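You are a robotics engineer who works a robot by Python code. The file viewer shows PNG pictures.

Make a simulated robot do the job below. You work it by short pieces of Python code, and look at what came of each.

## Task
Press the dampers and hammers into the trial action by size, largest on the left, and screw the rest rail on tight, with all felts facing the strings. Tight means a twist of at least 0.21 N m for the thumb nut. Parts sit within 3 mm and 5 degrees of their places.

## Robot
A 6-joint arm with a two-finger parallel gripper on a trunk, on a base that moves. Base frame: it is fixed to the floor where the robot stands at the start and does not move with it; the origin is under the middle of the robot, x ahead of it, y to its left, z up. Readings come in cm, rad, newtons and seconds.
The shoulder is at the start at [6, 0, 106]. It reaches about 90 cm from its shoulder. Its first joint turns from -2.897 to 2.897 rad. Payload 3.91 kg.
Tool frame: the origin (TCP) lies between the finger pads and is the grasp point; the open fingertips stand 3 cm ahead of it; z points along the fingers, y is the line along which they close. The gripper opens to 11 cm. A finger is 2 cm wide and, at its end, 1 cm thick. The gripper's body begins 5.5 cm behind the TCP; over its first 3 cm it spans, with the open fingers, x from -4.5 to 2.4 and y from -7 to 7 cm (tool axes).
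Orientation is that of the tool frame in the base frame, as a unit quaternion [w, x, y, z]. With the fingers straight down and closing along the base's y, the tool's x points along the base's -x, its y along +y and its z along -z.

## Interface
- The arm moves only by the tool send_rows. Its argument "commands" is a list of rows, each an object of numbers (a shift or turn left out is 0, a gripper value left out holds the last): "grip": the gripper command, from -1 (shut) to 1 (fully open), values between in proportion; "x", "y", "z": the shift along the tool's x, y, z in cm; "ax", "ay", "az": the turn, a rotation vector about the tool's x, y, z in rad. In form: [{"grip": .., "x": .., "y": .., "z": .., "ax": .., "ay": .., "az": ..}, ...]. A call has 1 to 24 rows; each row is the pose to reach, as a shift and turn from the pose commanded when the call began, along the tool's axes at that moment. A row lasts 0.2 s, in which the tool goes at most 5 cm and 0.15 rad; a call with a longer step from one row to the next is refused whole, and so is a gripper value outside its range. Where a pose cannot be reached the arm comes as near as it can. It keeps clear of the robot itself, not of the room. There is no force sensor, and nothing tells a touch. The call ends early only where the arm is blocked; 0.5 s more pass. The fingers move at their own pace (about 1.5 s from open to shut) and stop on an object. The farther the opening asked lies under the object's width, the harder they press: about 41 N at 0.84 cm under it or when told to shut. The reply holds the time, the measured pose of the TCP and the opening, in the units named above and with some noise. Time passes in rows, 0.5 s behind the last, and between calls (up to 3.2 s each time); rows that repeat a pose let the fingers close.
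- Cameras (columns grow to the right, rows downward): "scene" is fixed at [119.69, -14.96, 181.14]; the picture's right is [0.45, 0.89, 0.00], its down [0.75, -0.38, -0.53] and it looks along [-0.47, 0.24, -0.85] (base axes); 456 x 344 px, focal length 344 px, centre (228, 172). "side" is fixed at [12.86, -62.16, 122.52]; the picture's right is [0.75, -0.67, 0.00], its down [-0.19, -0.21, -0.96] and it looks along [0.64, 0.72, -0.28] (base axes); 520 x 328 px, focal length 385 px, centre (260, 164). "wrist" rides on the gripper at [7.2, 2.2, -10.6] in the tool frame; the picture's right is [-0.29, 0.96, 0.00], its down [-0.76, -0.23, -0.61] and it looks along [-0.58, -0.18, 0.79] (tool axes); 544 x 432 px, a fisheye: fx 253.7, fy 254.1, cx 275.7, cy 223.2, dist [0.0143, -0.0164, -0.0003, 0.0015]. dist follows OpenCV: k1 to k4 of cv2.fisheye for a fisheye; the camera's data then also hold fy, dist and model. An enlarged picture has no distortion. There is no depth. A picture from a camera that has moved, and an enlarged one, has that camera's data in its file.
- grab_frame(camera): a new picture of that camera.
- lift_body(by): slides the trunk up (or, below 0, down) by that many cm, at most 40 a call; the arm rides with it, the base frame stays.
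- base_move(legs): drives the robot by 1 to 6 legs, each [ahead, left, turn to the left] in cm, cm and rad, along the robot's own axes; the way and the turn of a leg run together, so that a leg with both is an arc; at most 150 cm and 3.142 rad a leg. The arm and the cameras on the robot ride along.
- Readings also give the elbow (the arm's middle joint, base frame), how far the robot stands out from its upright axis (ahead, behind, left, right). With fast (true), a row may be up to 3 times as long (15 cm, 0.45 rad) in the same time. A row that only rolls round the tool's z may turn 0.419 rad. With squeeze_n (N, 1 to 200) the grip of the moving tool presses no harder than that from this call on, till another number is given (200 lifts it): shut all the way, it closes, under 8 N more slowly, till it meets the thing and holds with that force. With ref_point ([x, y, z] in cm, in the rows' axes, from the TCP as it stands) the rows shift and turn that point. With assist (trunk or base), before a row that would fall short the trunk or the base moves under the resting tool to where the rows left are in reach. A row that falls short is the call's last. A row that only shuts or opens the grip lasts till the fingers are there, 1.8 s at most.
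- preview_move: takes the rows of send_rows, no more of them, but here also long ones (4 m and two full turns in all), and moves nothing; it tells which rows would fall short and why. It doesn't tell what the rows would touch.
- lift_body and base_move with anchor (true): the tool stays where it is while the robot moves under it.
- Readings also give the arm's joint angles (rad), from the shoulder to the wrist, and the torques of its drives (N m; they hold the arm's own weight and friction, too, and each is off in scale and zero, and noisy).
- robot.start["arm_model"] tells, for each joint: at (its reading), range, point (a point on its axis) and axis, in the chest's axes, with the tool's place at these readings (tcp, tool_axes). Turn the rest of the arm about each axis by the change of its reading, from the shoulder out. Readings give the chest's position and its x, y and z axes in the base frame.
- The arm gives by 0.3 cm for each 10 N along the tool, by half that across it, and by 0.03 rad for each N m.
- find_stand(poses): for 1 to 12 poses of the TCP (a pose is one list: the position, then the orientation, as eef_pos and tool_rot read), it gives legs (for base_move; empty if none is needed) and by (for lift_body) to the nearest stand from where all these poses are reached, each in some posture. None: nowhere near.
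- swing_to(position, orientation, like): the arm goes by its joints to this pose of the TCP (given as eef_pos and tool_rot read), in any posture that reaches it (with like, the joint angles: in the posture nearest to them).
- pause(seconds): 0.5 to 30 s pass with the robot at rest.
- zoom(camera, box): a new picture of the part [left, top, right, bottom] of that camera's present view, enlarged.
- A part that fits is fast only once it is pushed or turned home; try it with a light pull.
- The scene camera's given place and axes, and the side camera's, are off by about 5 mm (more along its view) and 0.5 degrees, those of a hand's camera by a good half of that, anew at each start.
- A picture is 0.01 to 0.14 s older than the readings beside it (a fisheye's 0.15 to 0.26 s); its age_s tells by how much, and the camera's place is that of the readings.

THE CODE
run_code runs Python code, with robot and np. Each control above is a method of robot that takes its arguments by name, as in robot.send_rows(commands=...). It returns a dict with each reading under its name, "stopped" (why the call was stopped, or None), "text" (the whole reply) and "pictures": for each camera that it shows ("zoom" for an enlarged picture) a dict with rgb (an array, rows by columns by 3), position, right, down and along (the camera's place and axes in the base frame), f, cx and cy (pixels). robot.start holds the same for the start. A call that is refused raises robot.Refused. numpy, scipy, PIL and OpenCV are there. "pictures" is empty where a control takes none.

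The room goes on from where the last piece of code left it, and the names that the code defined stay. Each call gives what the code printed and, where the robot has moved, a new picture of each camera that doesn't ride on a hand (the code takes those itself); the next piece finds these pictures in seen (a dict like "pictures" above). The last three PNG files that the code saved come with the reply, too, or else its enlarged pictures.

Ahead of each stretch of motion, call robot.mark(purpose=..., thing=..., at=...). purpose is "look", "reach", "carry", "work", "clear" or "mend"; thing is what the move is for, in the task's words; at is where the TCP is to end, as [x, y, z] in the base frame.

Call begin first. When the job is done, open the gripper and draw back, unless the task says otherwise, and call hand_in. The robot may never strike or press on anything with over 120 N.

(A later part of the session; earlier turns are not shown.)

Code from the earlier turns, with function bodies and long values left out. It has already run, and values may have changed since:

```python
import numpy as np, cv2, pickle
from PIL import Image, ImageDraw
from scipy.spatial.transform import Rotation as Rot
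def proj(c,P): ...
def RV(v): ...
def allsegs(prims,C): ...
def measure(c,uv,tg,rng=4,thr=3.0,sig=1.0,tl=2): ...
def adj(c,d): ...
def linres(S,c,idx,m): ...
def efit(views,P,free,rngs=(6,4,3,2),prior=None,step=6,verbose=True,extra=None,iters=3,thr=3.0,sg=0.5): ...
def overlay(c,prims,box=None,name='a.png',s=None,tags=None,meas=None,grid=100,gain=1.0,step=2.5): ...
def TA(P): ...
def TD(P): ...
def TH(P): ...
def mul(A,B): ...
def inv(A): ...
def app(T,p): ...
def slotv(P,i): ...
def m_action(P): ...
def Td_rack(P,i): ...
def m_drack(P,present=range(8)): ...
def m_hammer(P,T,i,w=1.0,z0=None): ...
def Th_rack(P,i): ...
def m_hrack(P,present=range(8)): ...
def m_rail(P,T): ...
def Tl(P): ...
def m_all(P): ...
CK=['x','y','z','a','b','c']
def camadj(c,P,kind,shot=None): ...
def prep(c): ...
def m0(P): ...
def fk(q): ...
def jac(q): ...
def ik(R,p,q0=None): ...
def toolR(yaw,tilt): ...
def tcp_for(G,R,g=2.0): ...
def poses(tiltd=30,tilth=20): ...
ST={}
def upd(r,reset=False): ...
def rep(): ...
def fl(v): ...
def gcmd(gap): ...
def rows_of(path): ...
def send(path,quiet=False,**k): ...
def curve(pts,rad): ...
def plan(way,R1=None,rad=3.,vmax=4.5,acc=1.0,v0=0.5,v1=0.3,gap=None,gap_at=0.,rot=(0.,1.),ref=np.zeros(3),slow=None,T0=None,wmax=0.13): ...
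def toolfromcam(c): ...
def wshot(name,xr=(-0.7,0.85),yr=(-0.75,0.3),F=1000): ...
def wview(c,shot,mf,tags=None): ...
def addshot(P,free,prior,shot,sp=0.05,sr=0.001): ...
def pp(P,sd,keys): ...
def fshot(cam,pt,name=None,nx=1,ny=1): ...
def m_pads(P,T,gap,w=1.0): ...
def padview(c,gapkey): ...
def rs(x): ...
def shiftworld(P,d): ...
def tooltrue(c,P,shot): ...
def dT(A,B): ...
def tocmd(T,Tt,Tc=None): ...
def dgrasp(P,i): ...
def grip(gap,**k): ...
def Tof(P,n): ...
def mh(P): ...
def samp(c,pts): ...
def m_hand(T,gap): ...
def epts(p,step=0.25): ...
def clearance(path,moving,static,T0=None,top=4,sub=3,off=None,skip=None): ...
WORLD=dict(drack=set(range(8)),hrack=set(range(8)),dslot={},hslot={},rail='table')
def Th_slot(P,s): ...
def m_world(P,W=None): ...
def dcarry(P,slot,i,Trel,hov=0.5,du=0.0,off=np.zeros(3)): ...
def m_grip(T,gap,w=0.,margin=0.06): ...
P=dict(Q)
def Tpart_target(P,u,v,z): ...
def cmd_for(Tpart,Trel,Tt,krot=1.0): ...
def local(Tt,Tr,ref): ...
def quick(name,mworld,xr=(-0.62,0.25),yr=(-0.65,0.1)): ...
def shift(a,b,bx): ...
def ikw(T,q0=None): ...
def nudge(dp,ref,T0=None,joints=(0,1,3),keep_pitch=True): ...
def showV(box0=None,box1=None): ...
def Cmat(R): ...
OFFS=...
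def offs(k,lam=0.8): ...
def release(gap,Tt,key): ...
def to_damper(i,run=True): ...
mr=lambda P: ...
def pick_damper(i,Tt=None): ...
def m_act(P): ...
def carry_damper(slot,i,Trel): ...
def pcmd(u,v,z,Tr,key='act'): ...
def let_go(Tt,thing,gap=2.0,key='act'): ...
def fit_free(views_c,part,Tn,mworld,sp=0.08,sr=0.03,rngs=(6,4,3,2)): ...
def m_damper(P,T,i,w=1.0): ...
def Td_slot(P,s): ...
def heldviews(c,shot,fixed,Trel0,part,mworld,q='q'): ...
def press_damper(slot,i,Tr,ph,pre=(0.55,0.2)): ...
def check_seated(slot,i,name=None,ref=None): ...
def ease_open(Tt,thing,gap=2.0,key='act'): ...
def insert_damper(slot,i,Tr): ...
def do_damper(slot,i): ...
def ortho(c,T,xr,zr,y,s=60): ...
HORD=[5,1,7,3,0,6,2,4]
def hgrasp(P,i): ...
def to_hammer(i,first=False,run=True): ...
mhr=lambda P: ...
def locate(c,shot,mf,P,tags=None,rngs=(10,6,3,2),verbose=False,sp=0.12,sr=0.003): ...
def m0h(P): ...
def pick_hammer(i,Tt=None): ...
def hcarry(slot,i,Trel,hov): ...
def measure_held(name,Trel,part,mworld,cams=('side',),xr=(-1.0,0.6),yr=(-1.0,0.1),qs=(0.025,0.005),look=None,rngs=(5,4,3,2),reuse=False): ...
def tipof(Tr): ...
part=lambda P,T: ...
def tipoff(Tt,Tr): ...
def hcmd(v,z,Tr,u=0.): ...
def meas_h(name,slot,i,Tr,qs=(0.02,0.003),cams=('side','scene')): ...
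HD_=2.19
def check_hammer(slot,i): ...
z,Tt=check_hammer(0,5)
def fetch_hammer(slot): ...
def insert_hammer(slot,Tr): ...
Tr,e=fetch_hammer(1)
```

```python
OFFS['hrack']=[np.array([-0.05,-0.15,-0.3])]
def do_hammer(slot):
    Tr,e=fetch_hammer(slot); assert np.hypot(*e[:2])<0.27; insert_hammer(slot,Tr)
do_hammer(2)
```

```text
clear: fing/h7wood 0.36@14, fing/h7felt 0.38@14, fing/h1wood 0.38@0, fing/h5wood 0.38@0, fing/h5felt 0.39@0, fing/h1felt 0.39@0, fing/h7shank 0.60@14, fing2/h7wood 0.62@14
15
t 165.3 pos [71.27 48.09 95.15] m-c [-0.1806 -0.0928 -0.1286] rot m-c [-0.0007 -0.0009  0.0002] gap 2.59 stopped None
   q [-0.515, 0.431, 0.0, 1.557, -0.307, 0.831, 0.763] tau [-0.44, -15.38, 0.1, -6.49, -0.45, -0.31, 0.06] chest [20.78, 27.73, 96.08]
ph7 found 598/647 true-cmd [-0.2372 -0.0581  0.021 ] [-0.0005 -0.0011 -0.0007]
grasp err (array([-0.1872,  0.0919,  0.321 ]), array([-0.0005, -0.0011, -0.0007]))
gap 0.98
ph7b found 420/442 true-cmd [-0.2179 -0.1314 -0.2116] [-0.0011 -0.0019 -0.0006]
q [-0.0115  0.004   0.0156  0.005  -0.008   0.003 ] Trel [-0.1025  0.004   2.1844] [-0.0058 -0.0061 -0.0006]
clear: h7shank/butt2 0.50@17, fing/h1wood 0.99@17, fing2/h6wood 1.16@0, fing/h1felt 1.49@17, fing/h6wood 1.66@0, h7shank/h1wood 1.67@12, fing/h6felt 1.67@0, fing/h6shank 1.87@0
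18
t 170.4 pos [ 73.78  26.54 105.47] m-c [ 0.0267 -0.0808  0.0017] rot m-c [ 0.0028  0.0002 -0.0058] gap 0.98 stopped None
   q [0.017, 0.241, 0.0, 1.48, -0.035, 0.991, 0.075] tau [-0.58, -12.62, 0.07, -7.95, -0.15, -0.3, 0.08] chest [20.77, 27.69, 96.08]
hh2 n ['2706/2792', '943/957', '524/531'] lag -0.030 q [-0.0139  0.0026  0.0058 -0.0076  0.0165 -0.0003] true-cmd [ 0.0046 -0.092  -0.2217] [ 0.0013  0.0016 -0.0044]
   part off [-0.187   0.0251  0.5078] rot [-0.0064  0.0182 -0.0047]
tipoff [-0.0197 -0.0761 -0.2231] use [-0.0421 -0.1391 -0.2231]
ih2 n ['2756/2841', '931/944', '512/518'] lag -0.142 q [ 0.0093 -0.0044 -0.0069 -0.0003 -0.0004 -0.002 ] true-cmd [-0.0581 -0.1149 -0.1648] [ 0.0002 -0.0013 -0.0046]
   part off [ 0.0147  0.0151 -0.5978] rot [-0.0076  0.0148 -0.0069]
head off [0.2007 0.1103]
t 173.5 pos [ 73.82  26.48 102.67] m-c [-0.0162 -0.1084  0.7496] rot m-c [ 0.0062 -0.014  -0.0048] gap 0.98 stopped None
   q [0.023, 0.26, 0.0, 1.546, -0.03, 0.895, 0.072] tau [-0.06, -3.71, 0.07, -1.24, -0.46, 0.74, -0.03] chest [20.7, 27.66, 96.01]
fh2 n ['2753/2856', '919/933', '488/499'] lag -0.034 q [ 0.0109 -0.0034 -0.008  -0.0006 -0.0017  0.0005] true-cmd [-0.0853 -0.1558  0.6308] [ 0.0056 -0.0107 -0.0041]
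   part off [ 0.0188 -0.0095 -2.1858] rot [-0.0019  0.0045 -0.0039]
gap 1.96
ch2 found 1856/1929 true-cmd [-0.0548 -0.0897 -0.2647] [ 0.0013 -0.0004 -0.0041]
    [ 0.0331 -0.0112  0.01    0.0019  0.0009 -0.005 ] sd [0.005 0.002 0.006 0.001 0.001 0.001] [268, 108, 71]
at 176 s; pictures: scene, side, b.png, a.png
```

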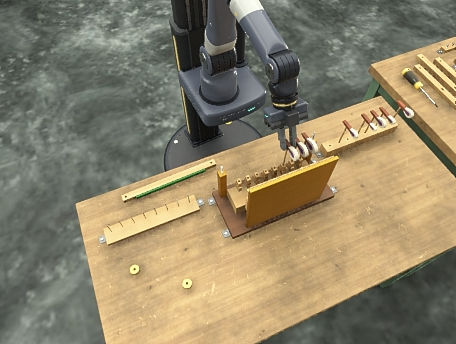

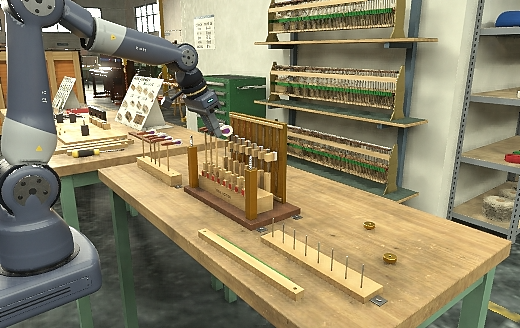

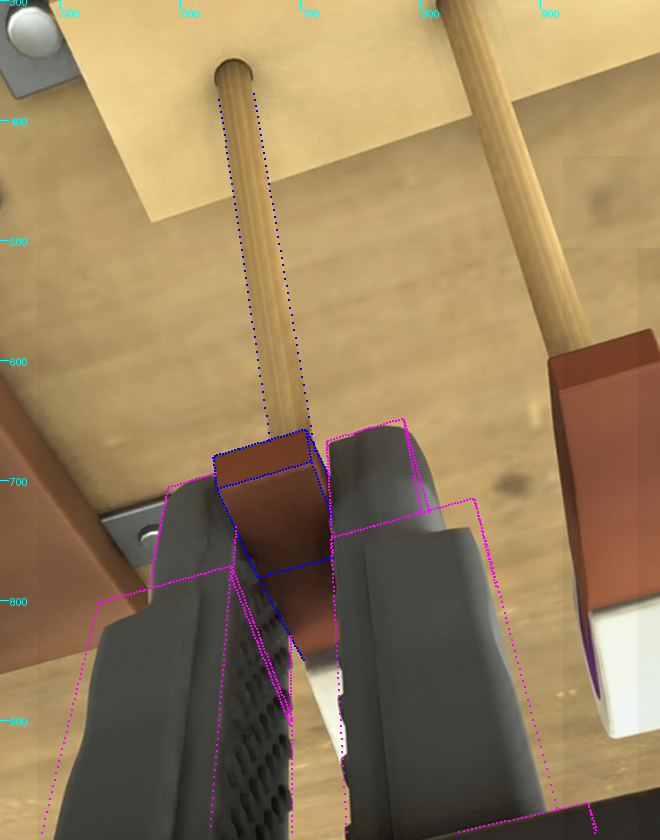

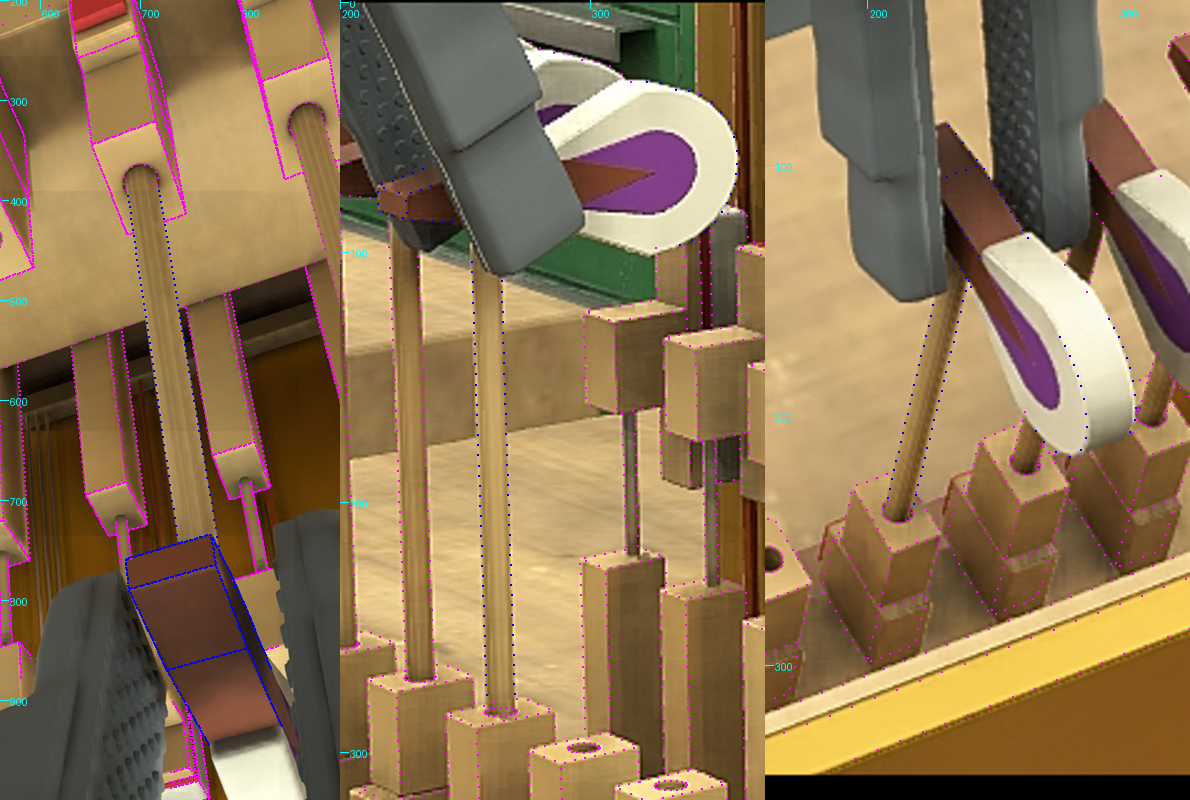

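```python
def insert_hammer(slot,Tr,Tt):
    i=HORD[slot]; R,p=ST['Tc']; v=slotv(P,slot); th='hammer %d of 8'%(slot+1)
    w=Rot.from_matrix((Tt[0]@Tr[0])@TA(P)[0].T).as_rotvec(); tip=tipof(Tr)[1]
    R1=RV(-0.8*w)@R if np.abs(w[:2]).max()>0.008 else R
    at=lambda z:app(TA(P),(0,v,P['uz']+z))-offs('hact')-R1@tip
    robot.mark(purpose='work',thing=th,at=fl(at(-HD_)))
    send([(R1,at(z),None) for z in(0.3,0.1,-0.12,-0.38,-0.65)],quiet=True); R=R1
    Tt,Tr2,e=meas_h('ih%d'%slot,slot,i,Tr); assert e[2]<-0.35,'not in the hole'
    o=tipoff(Tt,Tr); o[2]=offs('hact')[2]; OFFS['hact'].append(o)
    eh=app(inv(TA(P)),app(Tt,Tr2[1]))-[0.03,v,0]; ph=ST['Tc'][1]-0.6*TA(P)[0]@(eh*[1,1,0]); ph[2]=hcmd(v,-HD_,Tr)[2]; print('head off',eh[:2])
    send([(R,ph+[0,0,z],None) for z in(1.1,0.6,0.2,-0.1,-0.35,-0.55,-0.72,-0.85,-0.85)])
    Tt,Tr2,e=meas_h('fh%d'%slot,slot,i,Tr); assert abs(e[2]+HD_)<0.04,'depth'
    ease_open(Tt,th,gap=1.9,key='hact_tcp'); z,Tt=check_hammer(slot,i); OFFS['hact_tcp'].append(Tt[1]-ST['Tc'][1])
    assert abs(z[4])<0.012 and abs(z[0])<0.15 and abs(z[2])<0.06,'leans'
    WORLD['hslot'][slot]=i
def fetch_hammer(slot):
    i=HORD[slot]; to_hammer(i); Trel=pick_hammer(i)
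    path,out=hcarry(slot,i,Trel,0.5); assert out[0][1][0]>0.3
    robot.mark(purpose='carry',thing='hammer %d of 8'%(slot+1),at=fl(path[-1][1])); send(path)
    Tt,Tr,e=meas_h('hh%d'%slot,slot,i,Trel,qs=(0.05,0.012)); o=tipoff(Tt,Tr); dev=np.hypot(*(o-offs('hact'))[:2]); OFFS['hact'].append(o)
    if dev>0.12: OFFS['hact'].append(o)
    print('tipoff',o,'use',offs('hact')); ST['Tr']=Tr; ST['Tt']=Tt; return Tr,Tt,e,dev
def do_hammer(slot):
    Tr,Tt,e,dev=fetch_hammer(slot); assert dev<0.27 and np.hypot(*e[:2])<0.4; insert_hammer(slot,Tr,Tt)
OFFS['hrack']=[np.array([-0.07,-0.15,-0.3])]
do_hammer(3)
```

```text
clear: fing/h1wood 0.35@1, fing/h7wood 0.36@1, fing/h3wood 0.36@17, fing/h1felt 0.37@0, fing/h7felt 0.38@0, fing/h3felt 0.38@17, fing/h7shank 0.60@0, fing/h1shank 0.60@0
18
t 179.6 pos [72.4  62.53 94.95] m-c [-0.0197 -0.0017 -0.3285] rot m-c [-0.001  -0.0009 -0.0081] gap 2.54 stopped None
   q [-0.749, 0.668, 0.0, 1.199, -0.353, 1.016, 0.976] tau [-0.55, -19.43, 0.13, -6.97, -0.51, -0.21, 0.01] chest [20.8, 27.61, 96.1]
ph3 found 1006/1075 true-cmd [-0.1525 -0.0651 -0.3442] [ 0.0009 -0.0011 -0.0044]
grasp err (array([-0.0825,  0.0849, -0.0442]), array([ 0.0009, -0.0011, -0.0044]))
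gap 0.97
ph3b found 833/901 true-cmd [-0.0947 -0.0892 -0.4441] [-0.0009 -0.001   0.002 ]
q [-0.05    0.0032  0.0497 -0.0026 -0.0048 -0.0043] Trel [-0.1721  0.0032  1.922 ] [ 0.0042 -0.0033  0.0028]
clear: h3shank/butt3 0.50@20, fing/h7wood 0.97@20, fing2/h2wood 1.06@0, fing2/h4wood 1.10@0, fing/h7felt 1.32@20, fing/h2wood 1.56@2, fing/h2felt 1.58@1, fing/h4wood 1.59@0
21
t 185.1 pos [ 73.54  23.58 105.04] m-c [-0.0378  0.0332 -0.1581] rot m-c [-0.0038  0.0015  0.0015] gap 0.97 stopped None
   q [0.099, 0.241, 0.0, 1.492, 0.016, 0.977, -0.038] tau [0.14, -12.57, 0.51, -7.72, -0.04, -0.32, 0.0] chest [20.7, 27.5, 96.05]
hh3 n ['2633/2714', '1051/1071', '525/537'] lag -0.031 q [ 0.0037  0.      0.0017 -0.0059 -0.0011  0.0055] true-cmd [-0.0459 -0.0175 -0.2921] [-0.0039  0.0012  0.0017]
   part off [-0.0074 -0.012   0.4323] rot [-0.0098 -0.0002  0.0071]
tipoff [-0.0625 -0.0706 -0.2927] use [-0.0464 -0.119  -0.2392]
ih3 n ['2625/2738', '1045/1058', '520/530'] lag -0.154 q [ 0.0098 -0.0023 -0.0096  0.0008  0.0003  0.0006] true-cmd [-0.021  -0.0698 -0.2873] [-0.0041 -0.0009 -0.0013]
   part off [ 0.0453  0.001  -0.7066] rot [-0.0012 -0.0019 -0.0009]
head off [-0.0082  0.016 ]
t 188.3 pos [ 73.68  23.41 102.51] m-c [ 0.1109 -0.0813  0.8375] rot m-c [-0.0077 -0.0064 -0.0022] gap 0.97 stopped None
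   q [0.103, 0.26, 0.0, 1.555, 0.021, 0.887, -0.035] tau [-0.99, -4.39, 0.24, -0.09, 0.01, 0.96, 0.04] chest [20.65, 27.67, 95.98]
fh3 n ['2664/2775', '1026/1046', '500/513'] lag -0.049 q [0.0015 0.0021 0.0099 0.0014 0.0043 0.001 ] true-cmd [-0.0618 -0.0654  0.5887] [-0.0059 -0.0069 -0.0015]
   part off [ 0.0368 -0.0164 -2.1951] rot [-0.0021 -0.0039 -0.0008]
gap 1.97
ch3 found 1830/1891 true-cmd [-0.0636 -0.0503 -0.2783] [-0.0032  0.0004 -0.0014]
    [ 0.0309 -0.0123  0.015   0.0015  0.0009  0.0005] sd [0.005 0.002 0.006 0.001 0.001 0.001] [275, 103, 79]
at 189 s; pictures: scene, side, b.png, a.png
```

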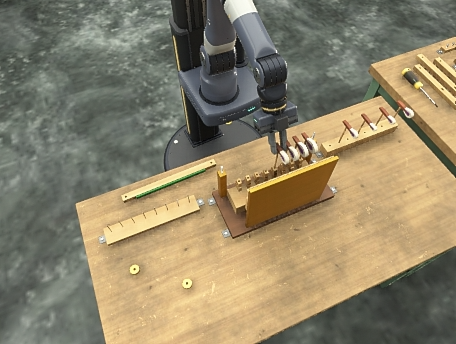

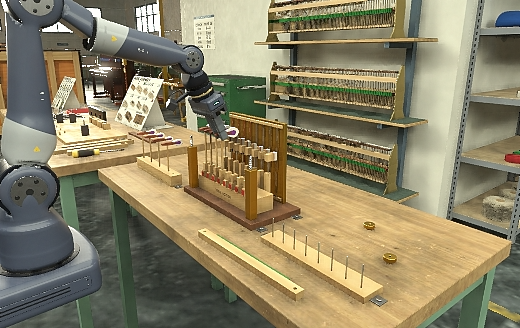

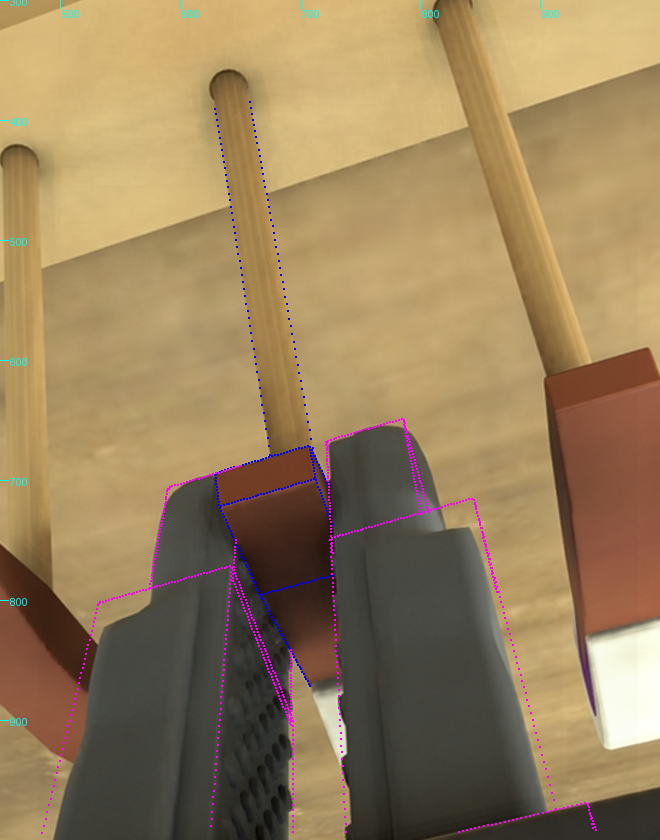

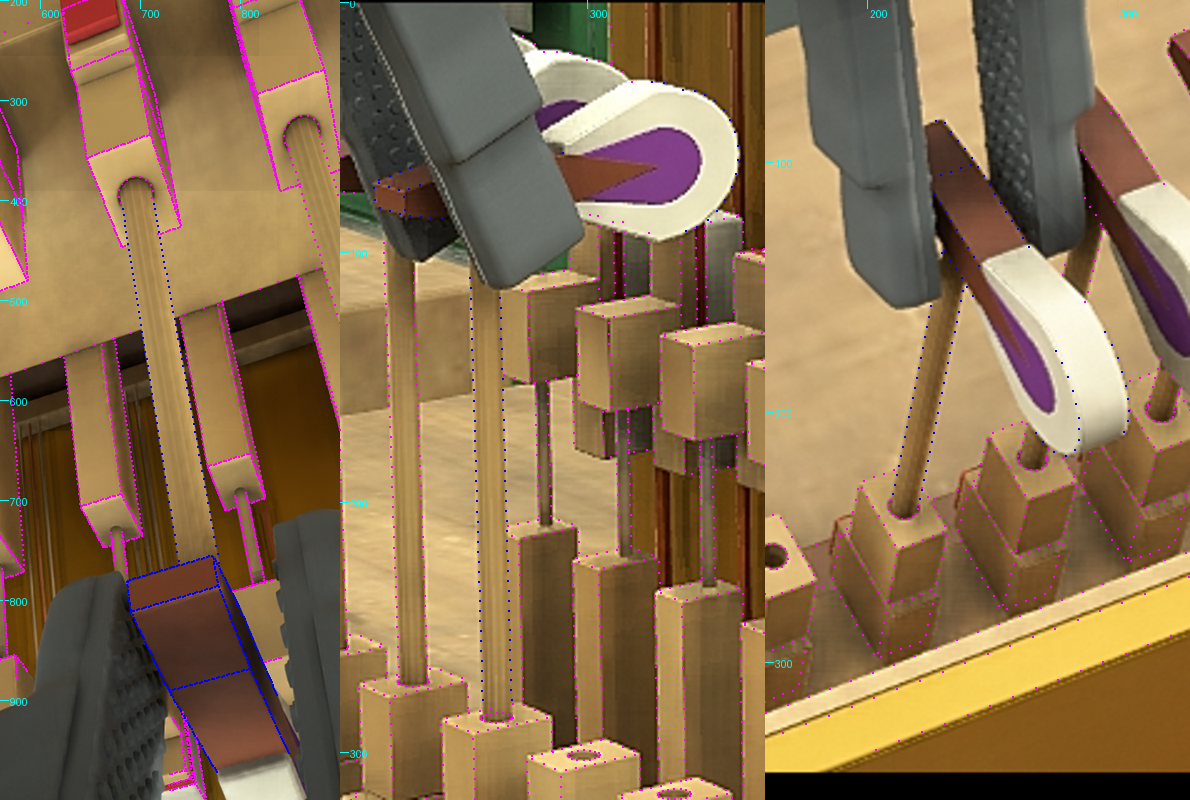

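```python
Rg,pg=hgrasp(P,0)
for dz in(0,5,7): print(ikw((Rg,pg+[0,0,dz])).round(2))
OFFS['hrack']=[np.array([-0.06,-0.13,-0.38])]
do_hammer(4)
```

```text
[-0.87  0.91  0.    0.79 -0.35  1.22  1.03]
[-0.87  0.88  0.    0.68 -0.34  1.34  0.98]
[-0.87  0.88  0.    0.63 -0.33  1.39  0.96]
clear: fing/h7wood 0.37@0, fing/h3wood 0.37@0, fing/h0wood 0.38@18, fing/h7felt 0.38@0, fing/h3felt 0.39@0, fing/h0felt 0.53@20, fing/h7shank 0.61@0, fing/h3shank 0.61@0
21
t 194.2 pos [73.24 73.37 95.  ] m-c [ 0.1419  0.0868 -0.3587] rot m-c [-0.0008 -0.0048  0.0002] gap 2.56 stopped None
   q [-0.873, 0.906, 0.0, 0.787, -0.356, 1.216, 1.033] tau [-0.6, -23.7, 0.18, -7.97, -0.51, -0.09, 0.03] chest [20.75, 27.66, 96.06]
ph0 found 613/643 true-cmd [-0.0668 -0.0375 -0.5738] [ 0.0001 -0.0055 -0.0003]
grasp err (array([-0.0068,  0.0925, -0.1938]), array([ 0.0001, -0.0055, -0.0003]))
gap 0.96
ph0b found 400/415 true-cmd [-0.0629 -0.1    -0.4421] [-0.0008 -0.0038 -0.001 ]
q [-0.0243  0.0118  0.0474 -0.      0.0064  0.0004] Trel [-0.1345  0.0118  2.0009] [-0.0001  0.0085 -0.0004]
clear: h0shank/butt4 0.50@23, fing/h3wood 0.99@23, fing/h3felt 1.45@23, h0shank/h3wood 1.69@19, fing/h3shank 1.76@23, h0shank/h6wood 1.85@11, h0wood/h3wood 1.95@23, h0felt/h3felt 1.96@21
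24
t 200.1 pos [ 73.53  20.49 105.25] m-c [ 0.1719 -0.0534 -0.0401] rot m-c [-0.0038  0.005   0.0014] gap 0.96 stopped None
   q [0.176, 0.241, 0.0, 1.489, 0.051, 0.972, -0.124] tau [-0.68, -12.52, 0.09, -7.68, -0.06, -0.37, 0.06] chest [20.8, 27.54, 96.03]
hh4 n ['2449/2532', '1150/1171', '482/496'] lag -0.323 q [ 0.0333 -0.0009 -0.0109 -0.0023 -0.0118  0.0038] true-cmd [-0.0169 -0.0768 -0.2434] [-0.0035  0.0054  0.0005]
   part off [ 0.1266 -0.0375  0.4802] rot [-0.0061 -0.0067  0.0043]
tipoff [-0.0933 -0.1262 -0.249 ] use [-0.05   -0.1223 -0.2413]
ih4 n ['2531/2623', '1149/1168', '479/494'] lag -0.047 q [-0.0025 -0.0008 -0.0022  0.0007  0.0023 -0.0018] true-cmd [-0.0819 -0.0999 -0.2586] [-0.0023 -0.0034  0.0009]
   part off [-0.0137 -0.0006 -0.6657] rot [-0.0036 -0.0131  0.0029]
head off [-0.208   0.0447]
t 204.3 pos [ 73.3   20.51 102.5 ] m-c [-0.0137 -0.0402  0.7378] rot m-c [-0.0038 -0.0091 -0.0005] gap 0.96 stopped None
   q [0.178, 0.257, 0.0, 1.56, 0.058, 0.874, -0.133] tau [-0.67, -2.89, 0.05, 0.74, -0.15, 1.08, 0.01] chest [20.69, 27.63, 96.11]
fh4 n ['2515/2610', '1140/1155', '460/477'] lag -0.067 q [ 0.0046 -0.0011  0.0116  0.0023  0.0068 -0.0012] true-cmd [-0.1106 -0.0924  0.5843] [-0.0036 -0.0067  0.0017]
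   part off [ 0.0798 -0.0163 -2.1956] rot [-0.0031 -0.0119  0.0044]
gap 1.93
ch4 found 1656/1739 true-cmd [-0.0734 -0.1705 -0.2665] [0.0022 0.0014 0.0019]
    [ 0.0267 -0.0123  0.0142  0.0016  0.004   0.0039] sd [0.006 0.002 0.006 0.001 0.001 0.001] [267, 108, 86]
at 205 s; pictures: scene, side, b.png, a.png
```

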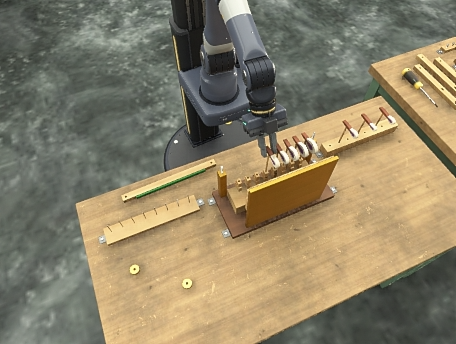

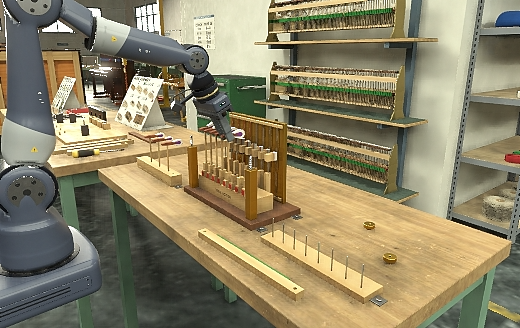

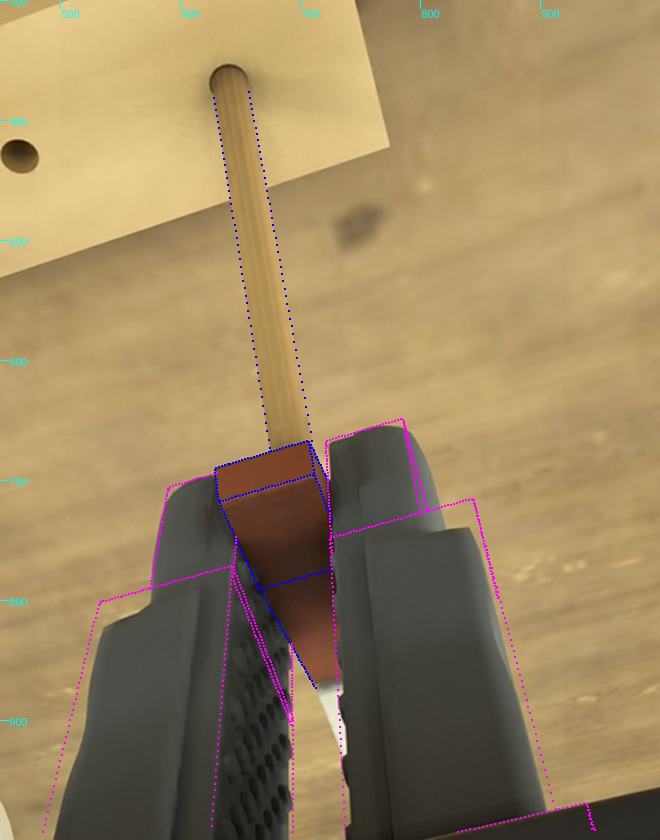

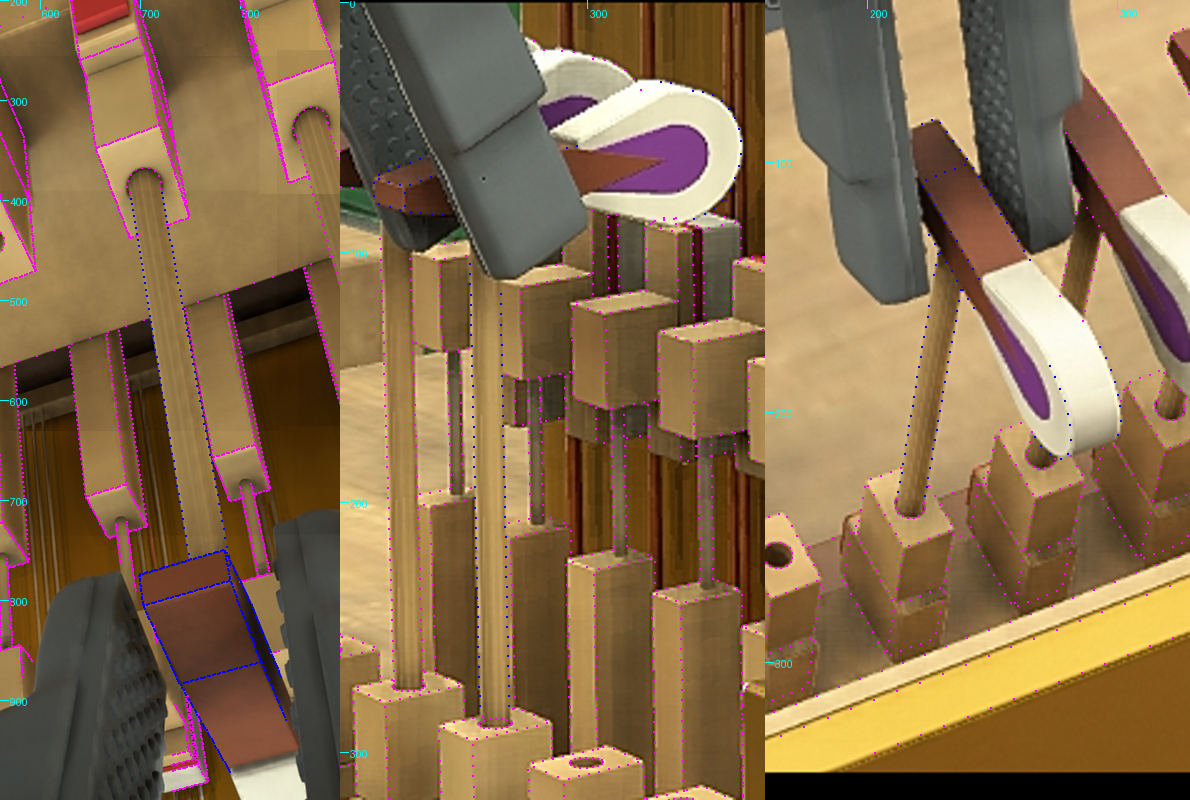

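```python
OFFS['hrack']=[np.array([-0.12,-0.12,-0.26])]
do_hammer(5)
```

```text
clear: fing/h6wood 0.39@16, fing/h3wood 0.40@0, fing/h0wood 0.40@0, fing/h3felt 0.50@0, fing2/h6wood 0.59@16, fing/h6shank 0.63@15, fing/h0felt 0.64@0, fing/h3shank 0.64@0
17
t 209.1 pos [71.73 51.7  95.04] m-c [-0.0263 -0.0331 -0.1986] rot m-c [-0.0043 -0.0028 -0.0026] gap 2.55 stopped None
   q [-0.583, 0.487, 0.0, 1.478, -0.328, 0.871, 0.831] tau [-0.48, -15.93, 0.4, -6.97, -0.43, -0.24, 0.04] chest [20.74, 27.66, 95.98]
ph6 found 634/679 true-cmd [-0.1321  0.0015 -0.2619] [-0.0029 -0.0026  0.001 ]
grasp err (array([-0.0121,  0.1215, -0.0019]), array([-0.0029, -0.0026,  0.001 ]))
gap 0.98
ph6b found 424/451 true-cmd [-0.031  -0.0513 -0.2941] [-0.004  -0.002   0.0005]
q [-0.0043 -0.0006  0.0031  0.0032 -0.0065  0.0042] Trel [-0.031  -0.0006  2.0336] [-0.0047 -0.0043 -0.0025]
clear: h6shank/butt5 0.50@20, fing/h0wood 0.98@20, fing/h0felt 1.55@20, h6shank/h0wood 1.72@15, fing/h0shank 1.80@20, h6wood/h0wood 1.95@20, h6wood/h0felt 1.96@20, h6felt/h0wood 1.96@20
21
t 214.4 pos [ 73.29  17.54 105.15] m-c [ 0.0158 -0.0289 -0.2276] rot m-c [-0.0002  0.0003  0.0014] gap 0.97 stopped None
   q [0.25, 0.258, 0.0, 1.468, 0.084, 0.991, -0.206] tau [-0.82, -12.61, 0.18, -7.39, -0.07, -0.4, 0.05] chest [20.83, 27.64, 96.06]
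hh5 n ['2309/2448', '1108/1122', '508/522'] lag -0.172 q [ 0.0041  0.011   0.0047 -0.0028 -0.0039  0.0017] true-cmd [-0.098  -0.0573 -0.2982] [ 0.0009 -0.0007  0.0014]
   part off [0.0065 0.0548 0.4485] rot [-0.0018 -0.0046  0.0032]
tipoff [-0.0879 -0.0433 -0.2976] use [-0.0552 -0.1072 -0.2532]
ih5 n ['2349/2496', '1096/1112', '504/516'] lag -0.091 q [-0.0215  0.0034  0.0107 -0.0004  0.0036 -0.0002] true-cmd [-0.0419 -0.0975 -0.2348] [ 0.0003 -0.002   0.0015]
   part off [-0.0256  0.0165 -0.6193] rot [-0.0027 -0.0023  0.003 ]
head off [-0.0844  0.0505]
t 217.5 pos [ 73.15  17.55 102.62] m-c [-0.13    0.005   0.7753] rot m-c [ 0.0014 -0.008   0.0018] gap 0.97 stopped None
   q [0.253, 0.278, 0.0, 1.529, 0.096, 0.904, -0.222] tau [-0.31, -4.2, -0.02, -0.23, -0.26, 0.88, 0.0] chest [20.69, 27.53, 96.09]
fh5 n ['2282/2421', '1098/1112', '488/500'] lag -0.043 q [-0.0159  0.0024  0.0182 -0.002   0.005  -0.0023] true-cmd [-0.0877 -0.1126  0.5799] [ 0.003  -0.0059  0.0024]
   part off [ 0.0212 -0.0099 -2.1838] rot [-0.0014 -0.0046  0.0017]
gap 1.95
ch5 found 1578/1687 true-cmd [-0.1231 -0.1427 -0.2071] [0.0006 0.0033 0.0019]
    [ 0.0305 -0.0134  0.0099  0.0017  0.004   0.0009] sd [0.005 0.002 0.006 0.001 0.001 0.001] [272, 116, 87]
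at 218 s; pictures: scene, side, b.png, a.png
```

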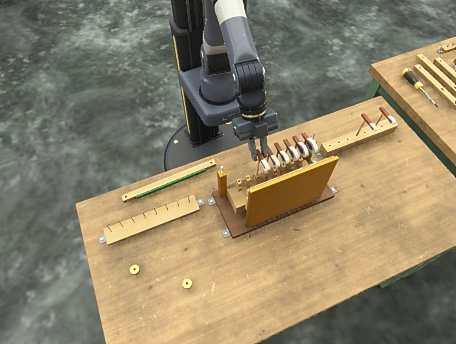

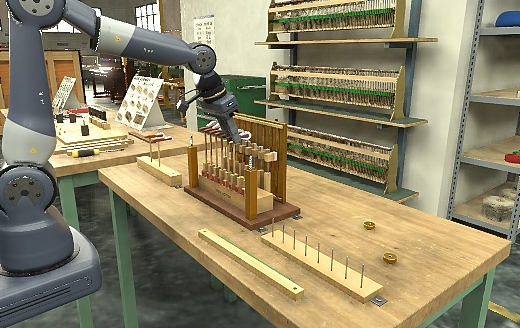

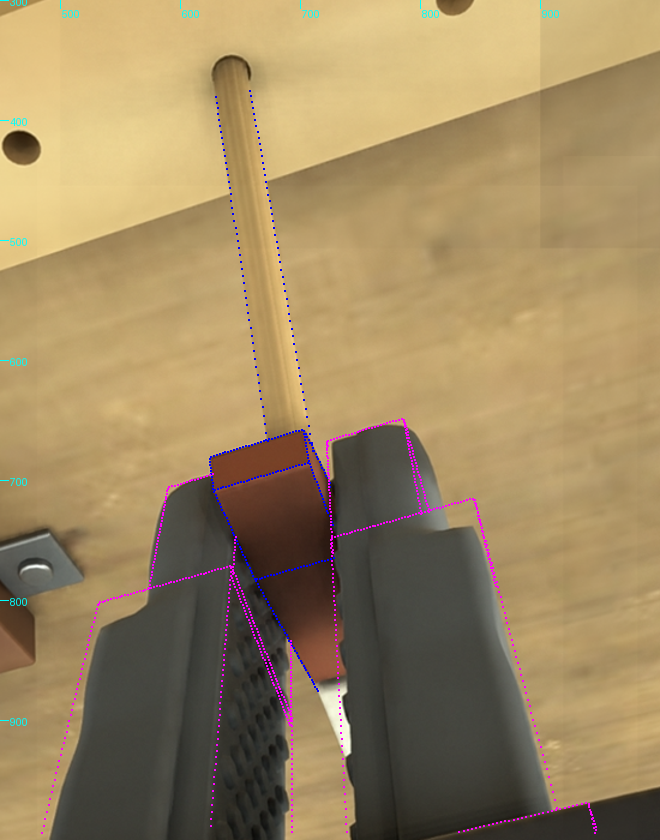

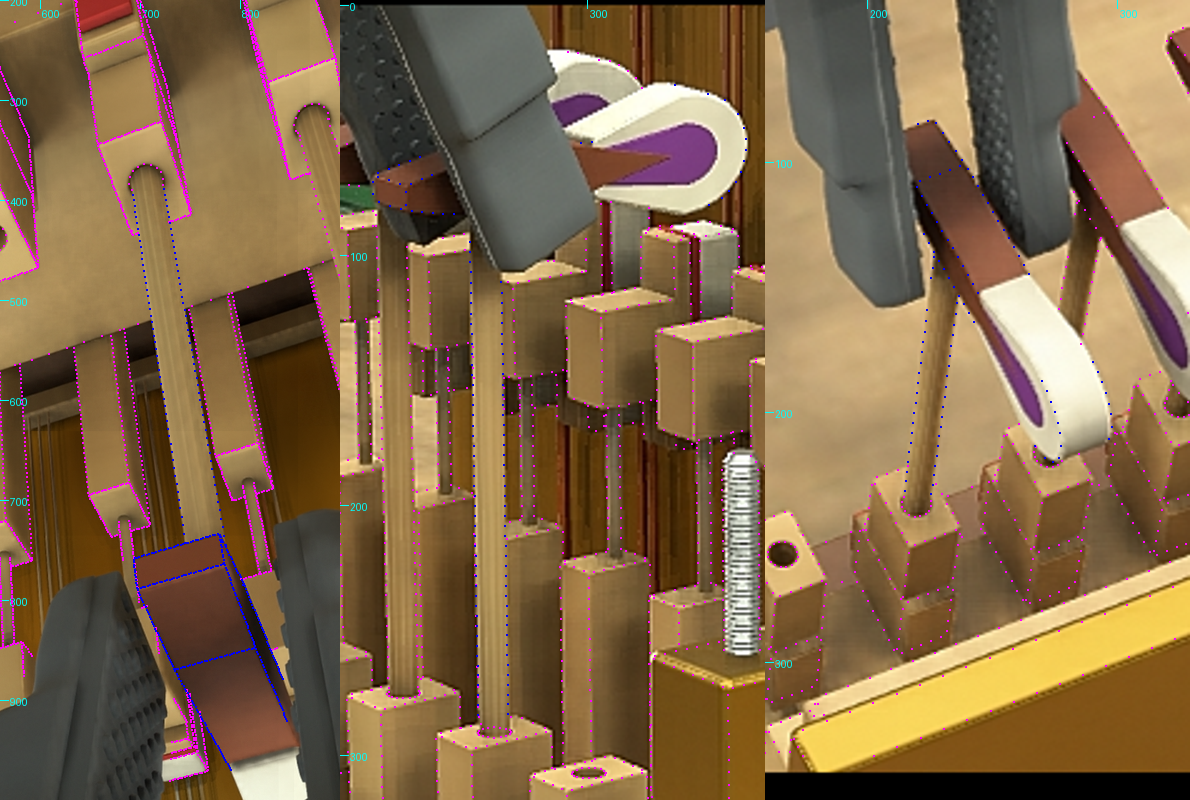

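```python
OFFS['hrack']=[np.array([-0.08,-0.1,-0.38])]
do_hammer(6)
```

```text
clear: fing/h0wood 0.40@1, fing/h6wood 0.40@1, fing/h2wood 0.41@19, fing/h0felt 0.56@0, fing/h6shank 0.65@0, fing/h0shank 0.65@0, fing/h2shank 0.66@20, fing2/h2wood 0.68@20
21
t 223.6 pos [72.66 66.15 95.17] m-c [-0.0043  0.066  -0.1886] rot m-c [-0.0045  0.0016 -0.0006] gap 2.56 stopped None
   q [-0.794, 0.742, 0.0, 1.066, -0.353, 1.089, 0.993] tau [-0.46, -20.75, 0.31, -7.03, -0.39, -0.12, -0.02] chest [20.78, 27.63, 96.11]
ph2 found 650/697 true-cmd [ 0.0226  0.0455 -0.4518] [-0.0062  0.0011 -0.0019]
grasp err (array([ 0.1026,  0.1455, -0.0718]), array([-0.0062,  0.0011, -0.0019]))
gap 0.96
ph2b found 437/473 true-cmd [ 0.0376 -0.0803 -0.3302] [-0.0039  0.001  -0.0002]
q [-0.0149  0.0026  0.0071  0.0096 -0.0052  0.0029] Trel [-0.0394  0.0026  2.121 ] [-0.0099 -0.0058  0.0015]
clear: h2shank/butt6 0.50@23, fing/h6wood 0.99@23, fing/h6felt 1.66@23, h2shank/h6wood 1.72@19, fing/h6shank 1.87@23, h2wood/h6wood 1.95@23, h2felt/h6wood 1.96@22, h2wood/h6felt 1.96@23
24
t 230.4 pos [ 73.16  14.6  105.37] m-c [ 0.1228  0.0333 -0.0967] rot m-c [-0.002   0.003   0.0003] gap 0.95 stopped None
   q [0.319, 0.274, 0.0, 1.442, 0.106, 1.011, -0.284] tau [-0.8, -13.17, 0.43, -7.48, -0.12, -0.42, 0.07] chest [20.93, 27.57, 96.03]
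hh6 n ['2040/2172', '1072/1086', '560/575'] lag -0.028 q [-0.0034  0.0092  0.0061 -0.0028 -0.003   0.0034] true-cmd [ 0.0165 -0.08   -0.1512] [-0.0026  0.0042  0.0014]
   part off [ 0.0377 -0.037   0.6046] rot [-0.0056  0.001   0.0048]
tipoff [-0.0436 -0.116  -0.1548] use [-0.0458 -0.1065 -0.2328]
ih6 n ['2096/2230', '1066/1084', '558/567'] lag -0.193 q [-0.0125  0.0024  0.009  -0.0016  0.0014 -0.0007] true-cmd [ 0.0193 -0.0663 -0.2939] [-0.0024  0.0045  0.0013]
   part off [-0.0304 -0.0104 -0.7057] rot [-0.007   0.0028  0.0041]
head off [-0.026   0.0772]
t 233.5 pos [ 73.02  14.63 102.8 ] m-c [0.0033 0.0807 0.8999] rot m-c [-0.0008 -0.0053  0.0027] gap 0.96 stopped None
   q [0.323, 0.295, 0.0, 1.504, 0.12, 0.923, -0.304] tau [-0.57, -5.05, 0.27, -0.3, -0.39, 0.84, -0.02] chest [20.59, 27.61, 96.15]
fh6 n ['2079/2230', '1052/1067', '536/546'] lag -0.029 q [-0.0033 -0.0017  0.0142  0.0011  0.0036 -0.0042] true-cmd [-0.0324 -0.0818  0.6111] [ 0.0001 -0.0029  0.0017]
   part off [ 0.0203 -0.0035 -2.1793] rot [-0.0014 -0.0023  0.0009]
gap 1.83
ch6 found 1411/1521 true-cmd [-0.0771 -0.0795 -0.2145] [ 0.0009 -0.0011  0.0017]
    [ 0.0417 -0.012   0.0148  0.0024  0.0045 -0.0013] sd [0.005 0.002 0.006 0.001 0.001 0.001] [280, 117, 83]
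at 234 s; pictures: scene, side, b.png, a.png
```

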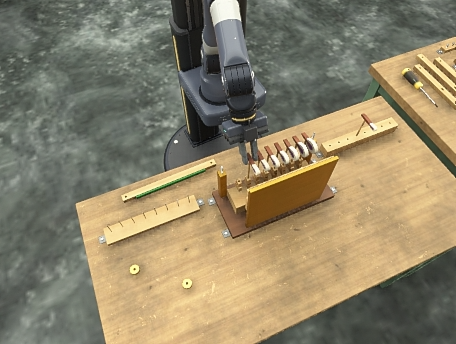

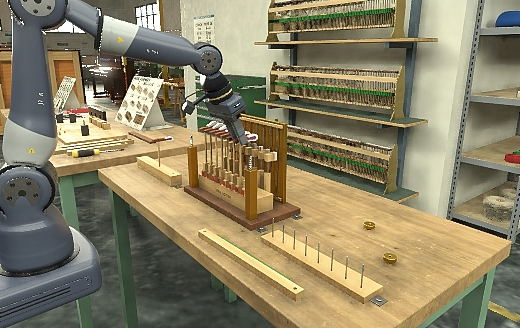

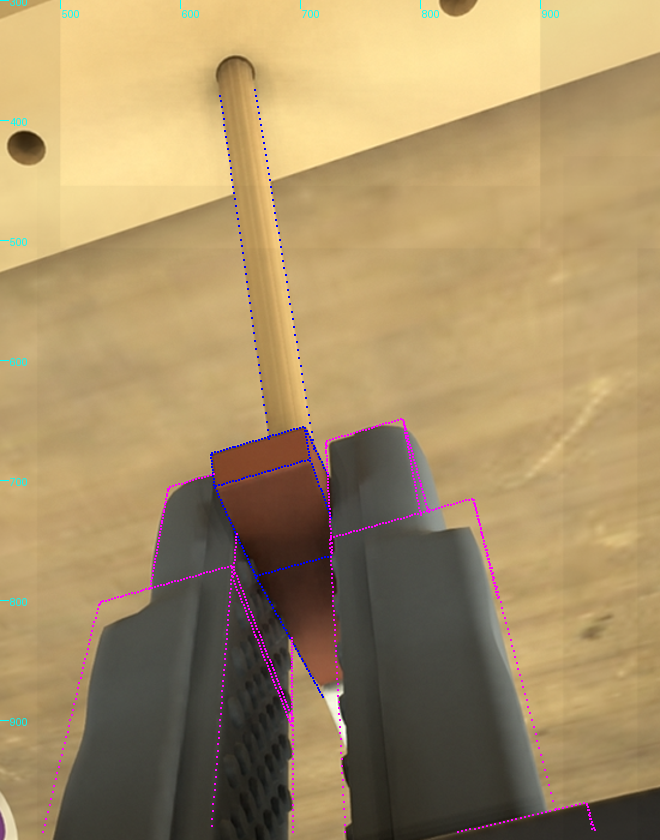

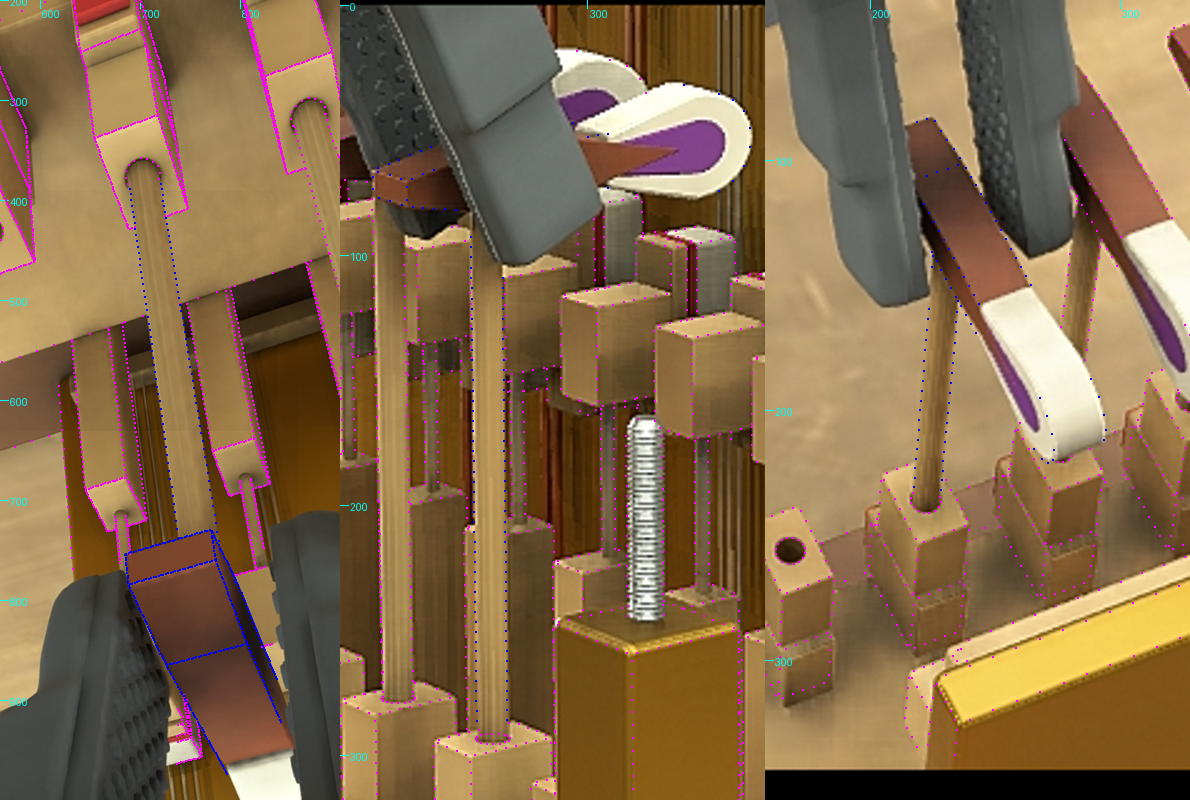

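```python
OFFS['hrack']=[np.array([-0.06,-0.05,-0.33])]
do_hammer(7)
pickle.dump((P,WORLD,ST['Tc'],OFFS),open('state2.pkl','wb'))
```

```text
clear: fing/h6wood 0.38@0, fing/h2wood 0.38@0, fing/h4wood 0.47@19, fing/h2shank 0.63@0, fing/h6shank 0.63@0, fing2/h4wood 0.64@19, fing/h4shank 0.70@19, fing/h6felt 0.75@0
20
t 239.2 pos [72.2  58.81 95.2 ] m-c [ 0.03   -0.0298 -0.1086] rot m-c [-0.0066 -0.0007 -0.001 ] gap 2.55 stopped None
   q [-0.698, 0.6, 0.0, 1.3, -0.349, 0.969, 0.929] tau [-0.62, -18.35, 0.01, -6.95, -0.44, -0.17, 0.06] chest [20.91, 27.77, 96.11]
ph4 found 453/471 true-cmd [ 0.0317 -0.1101 -0.3016] [-0.0049 -0.0018  0.0016]
grasp err (array([ 0.0917, -0.0601,  0.0284]), array([-0.0049, -0.0018,  0.0016]))
gap 0.98
ph4b found 235/236 true-cmd [-0.0348 -0.156  -0.2799] [-0.0063 -0.0033  0.0013]
q [-0.008   0.0069 -0.0094  0.0149 -0.0074  0.0013] Trel [-0.0467  0.0069  2.1466] [-0.0141 -0.0036  0.0051]
clear: h4shank/butt7 0.50@22, fing/h2wood 1.00@22, h4shank/h2wood 1.70@18, fing/h2felt 1.72@22, fing/h2shank 1.88@22, h4wood/h2wood 1.95@22, h4wood/h2felt 1.96@22, h4felt/h2wood 1.96@22
23
t 245.8 pos [ 72.88  11.51 105.33] m-c [ 0.0609 -0.0712 -0.1344] rot m-c [-0.0025  0.0026 -0.0027] gap 0.98 stopped None
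   q [0.389, 0.293, 0.0, 1.421, 0.133, 1.014, -0.363] tau [-0.74, -12.86, 0.13, -7.94, -0.07, -0.4, 0.05] chest [20.82, 27.52, 95.99]
hh7 n ['1666/1806', '1091/1108', '506/525'] lag -0.059 q [-0.008   0.0025  0.0097 -0.0054  0.0005 -0.0006] true-cmd [-0.0521 -0.0691 -0.3042] [-0.0026  0.0039 -0.0025]
   part off [-0.0772 -0.0731  0.4355] rot [-0.0082  0.0042 -0.0031]
tipoff [-0.1095 -0.1089 -0.3072] use [-0.0589 -0.1058 -0.248 ]
ih7 n ['1738/1885', '1093/1109', '502/520'] lag -0.121 q [ 0.0065 -0.0069 -0.0112 -0.0023  0.002  -0.0009] true-cmd [-0.038  -0.0489 -0.2332] [-0.0018 -0.0001 -0.0022]
   part off [ 0.0003 -0.0048 -0.6456] rot [-0.0094  0.0023 -0.0037]
head off [-0.0003  0.1134]
t 249.0 pos [ 72.85  11.58 102.64] m-c [0.004  0.0019 0.7102] rot m-c [-0.0008 -0.0053 -0.0021] gap 0.98 stopped None
   q [0.393, 0.314, 0.0, 1.48, 0.15, 0.93, -0.384] tau [-0.63, -3.53, -0.05, 0.35, -0.63, 0.82, -0.07] chest [20.72, 27.55, 95.93]
fh7 n ['1710/1899', '1074/1094', '481/498'] lag -0.042 q [-0.0032 -0.0003  0.0054  0.0027  0.0011 -0.0012] true-cmd [-0.058  -0.0836  0.5881] [ 0.0005 -0.0036 -0.002 ]
   part off [ 0.0338 -0.0039 -2.1954] rot [-0.002  -0.002  -0.0038]
gap 1.86
ch7 found 1151/1293 true-cmd [ 0.0127 -0.1299 -0.3197] [ 0.0011 -0.0025 -0.0011]
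    [ 0.0473 -0.008   0.0093  0.0022  0.005  -0.0045] sd [0.005 0.002 0.006 0.001 0.002 0.001] [276, 89, 85]
at 250 s; pictures: scene, side, b.png, a.png
```

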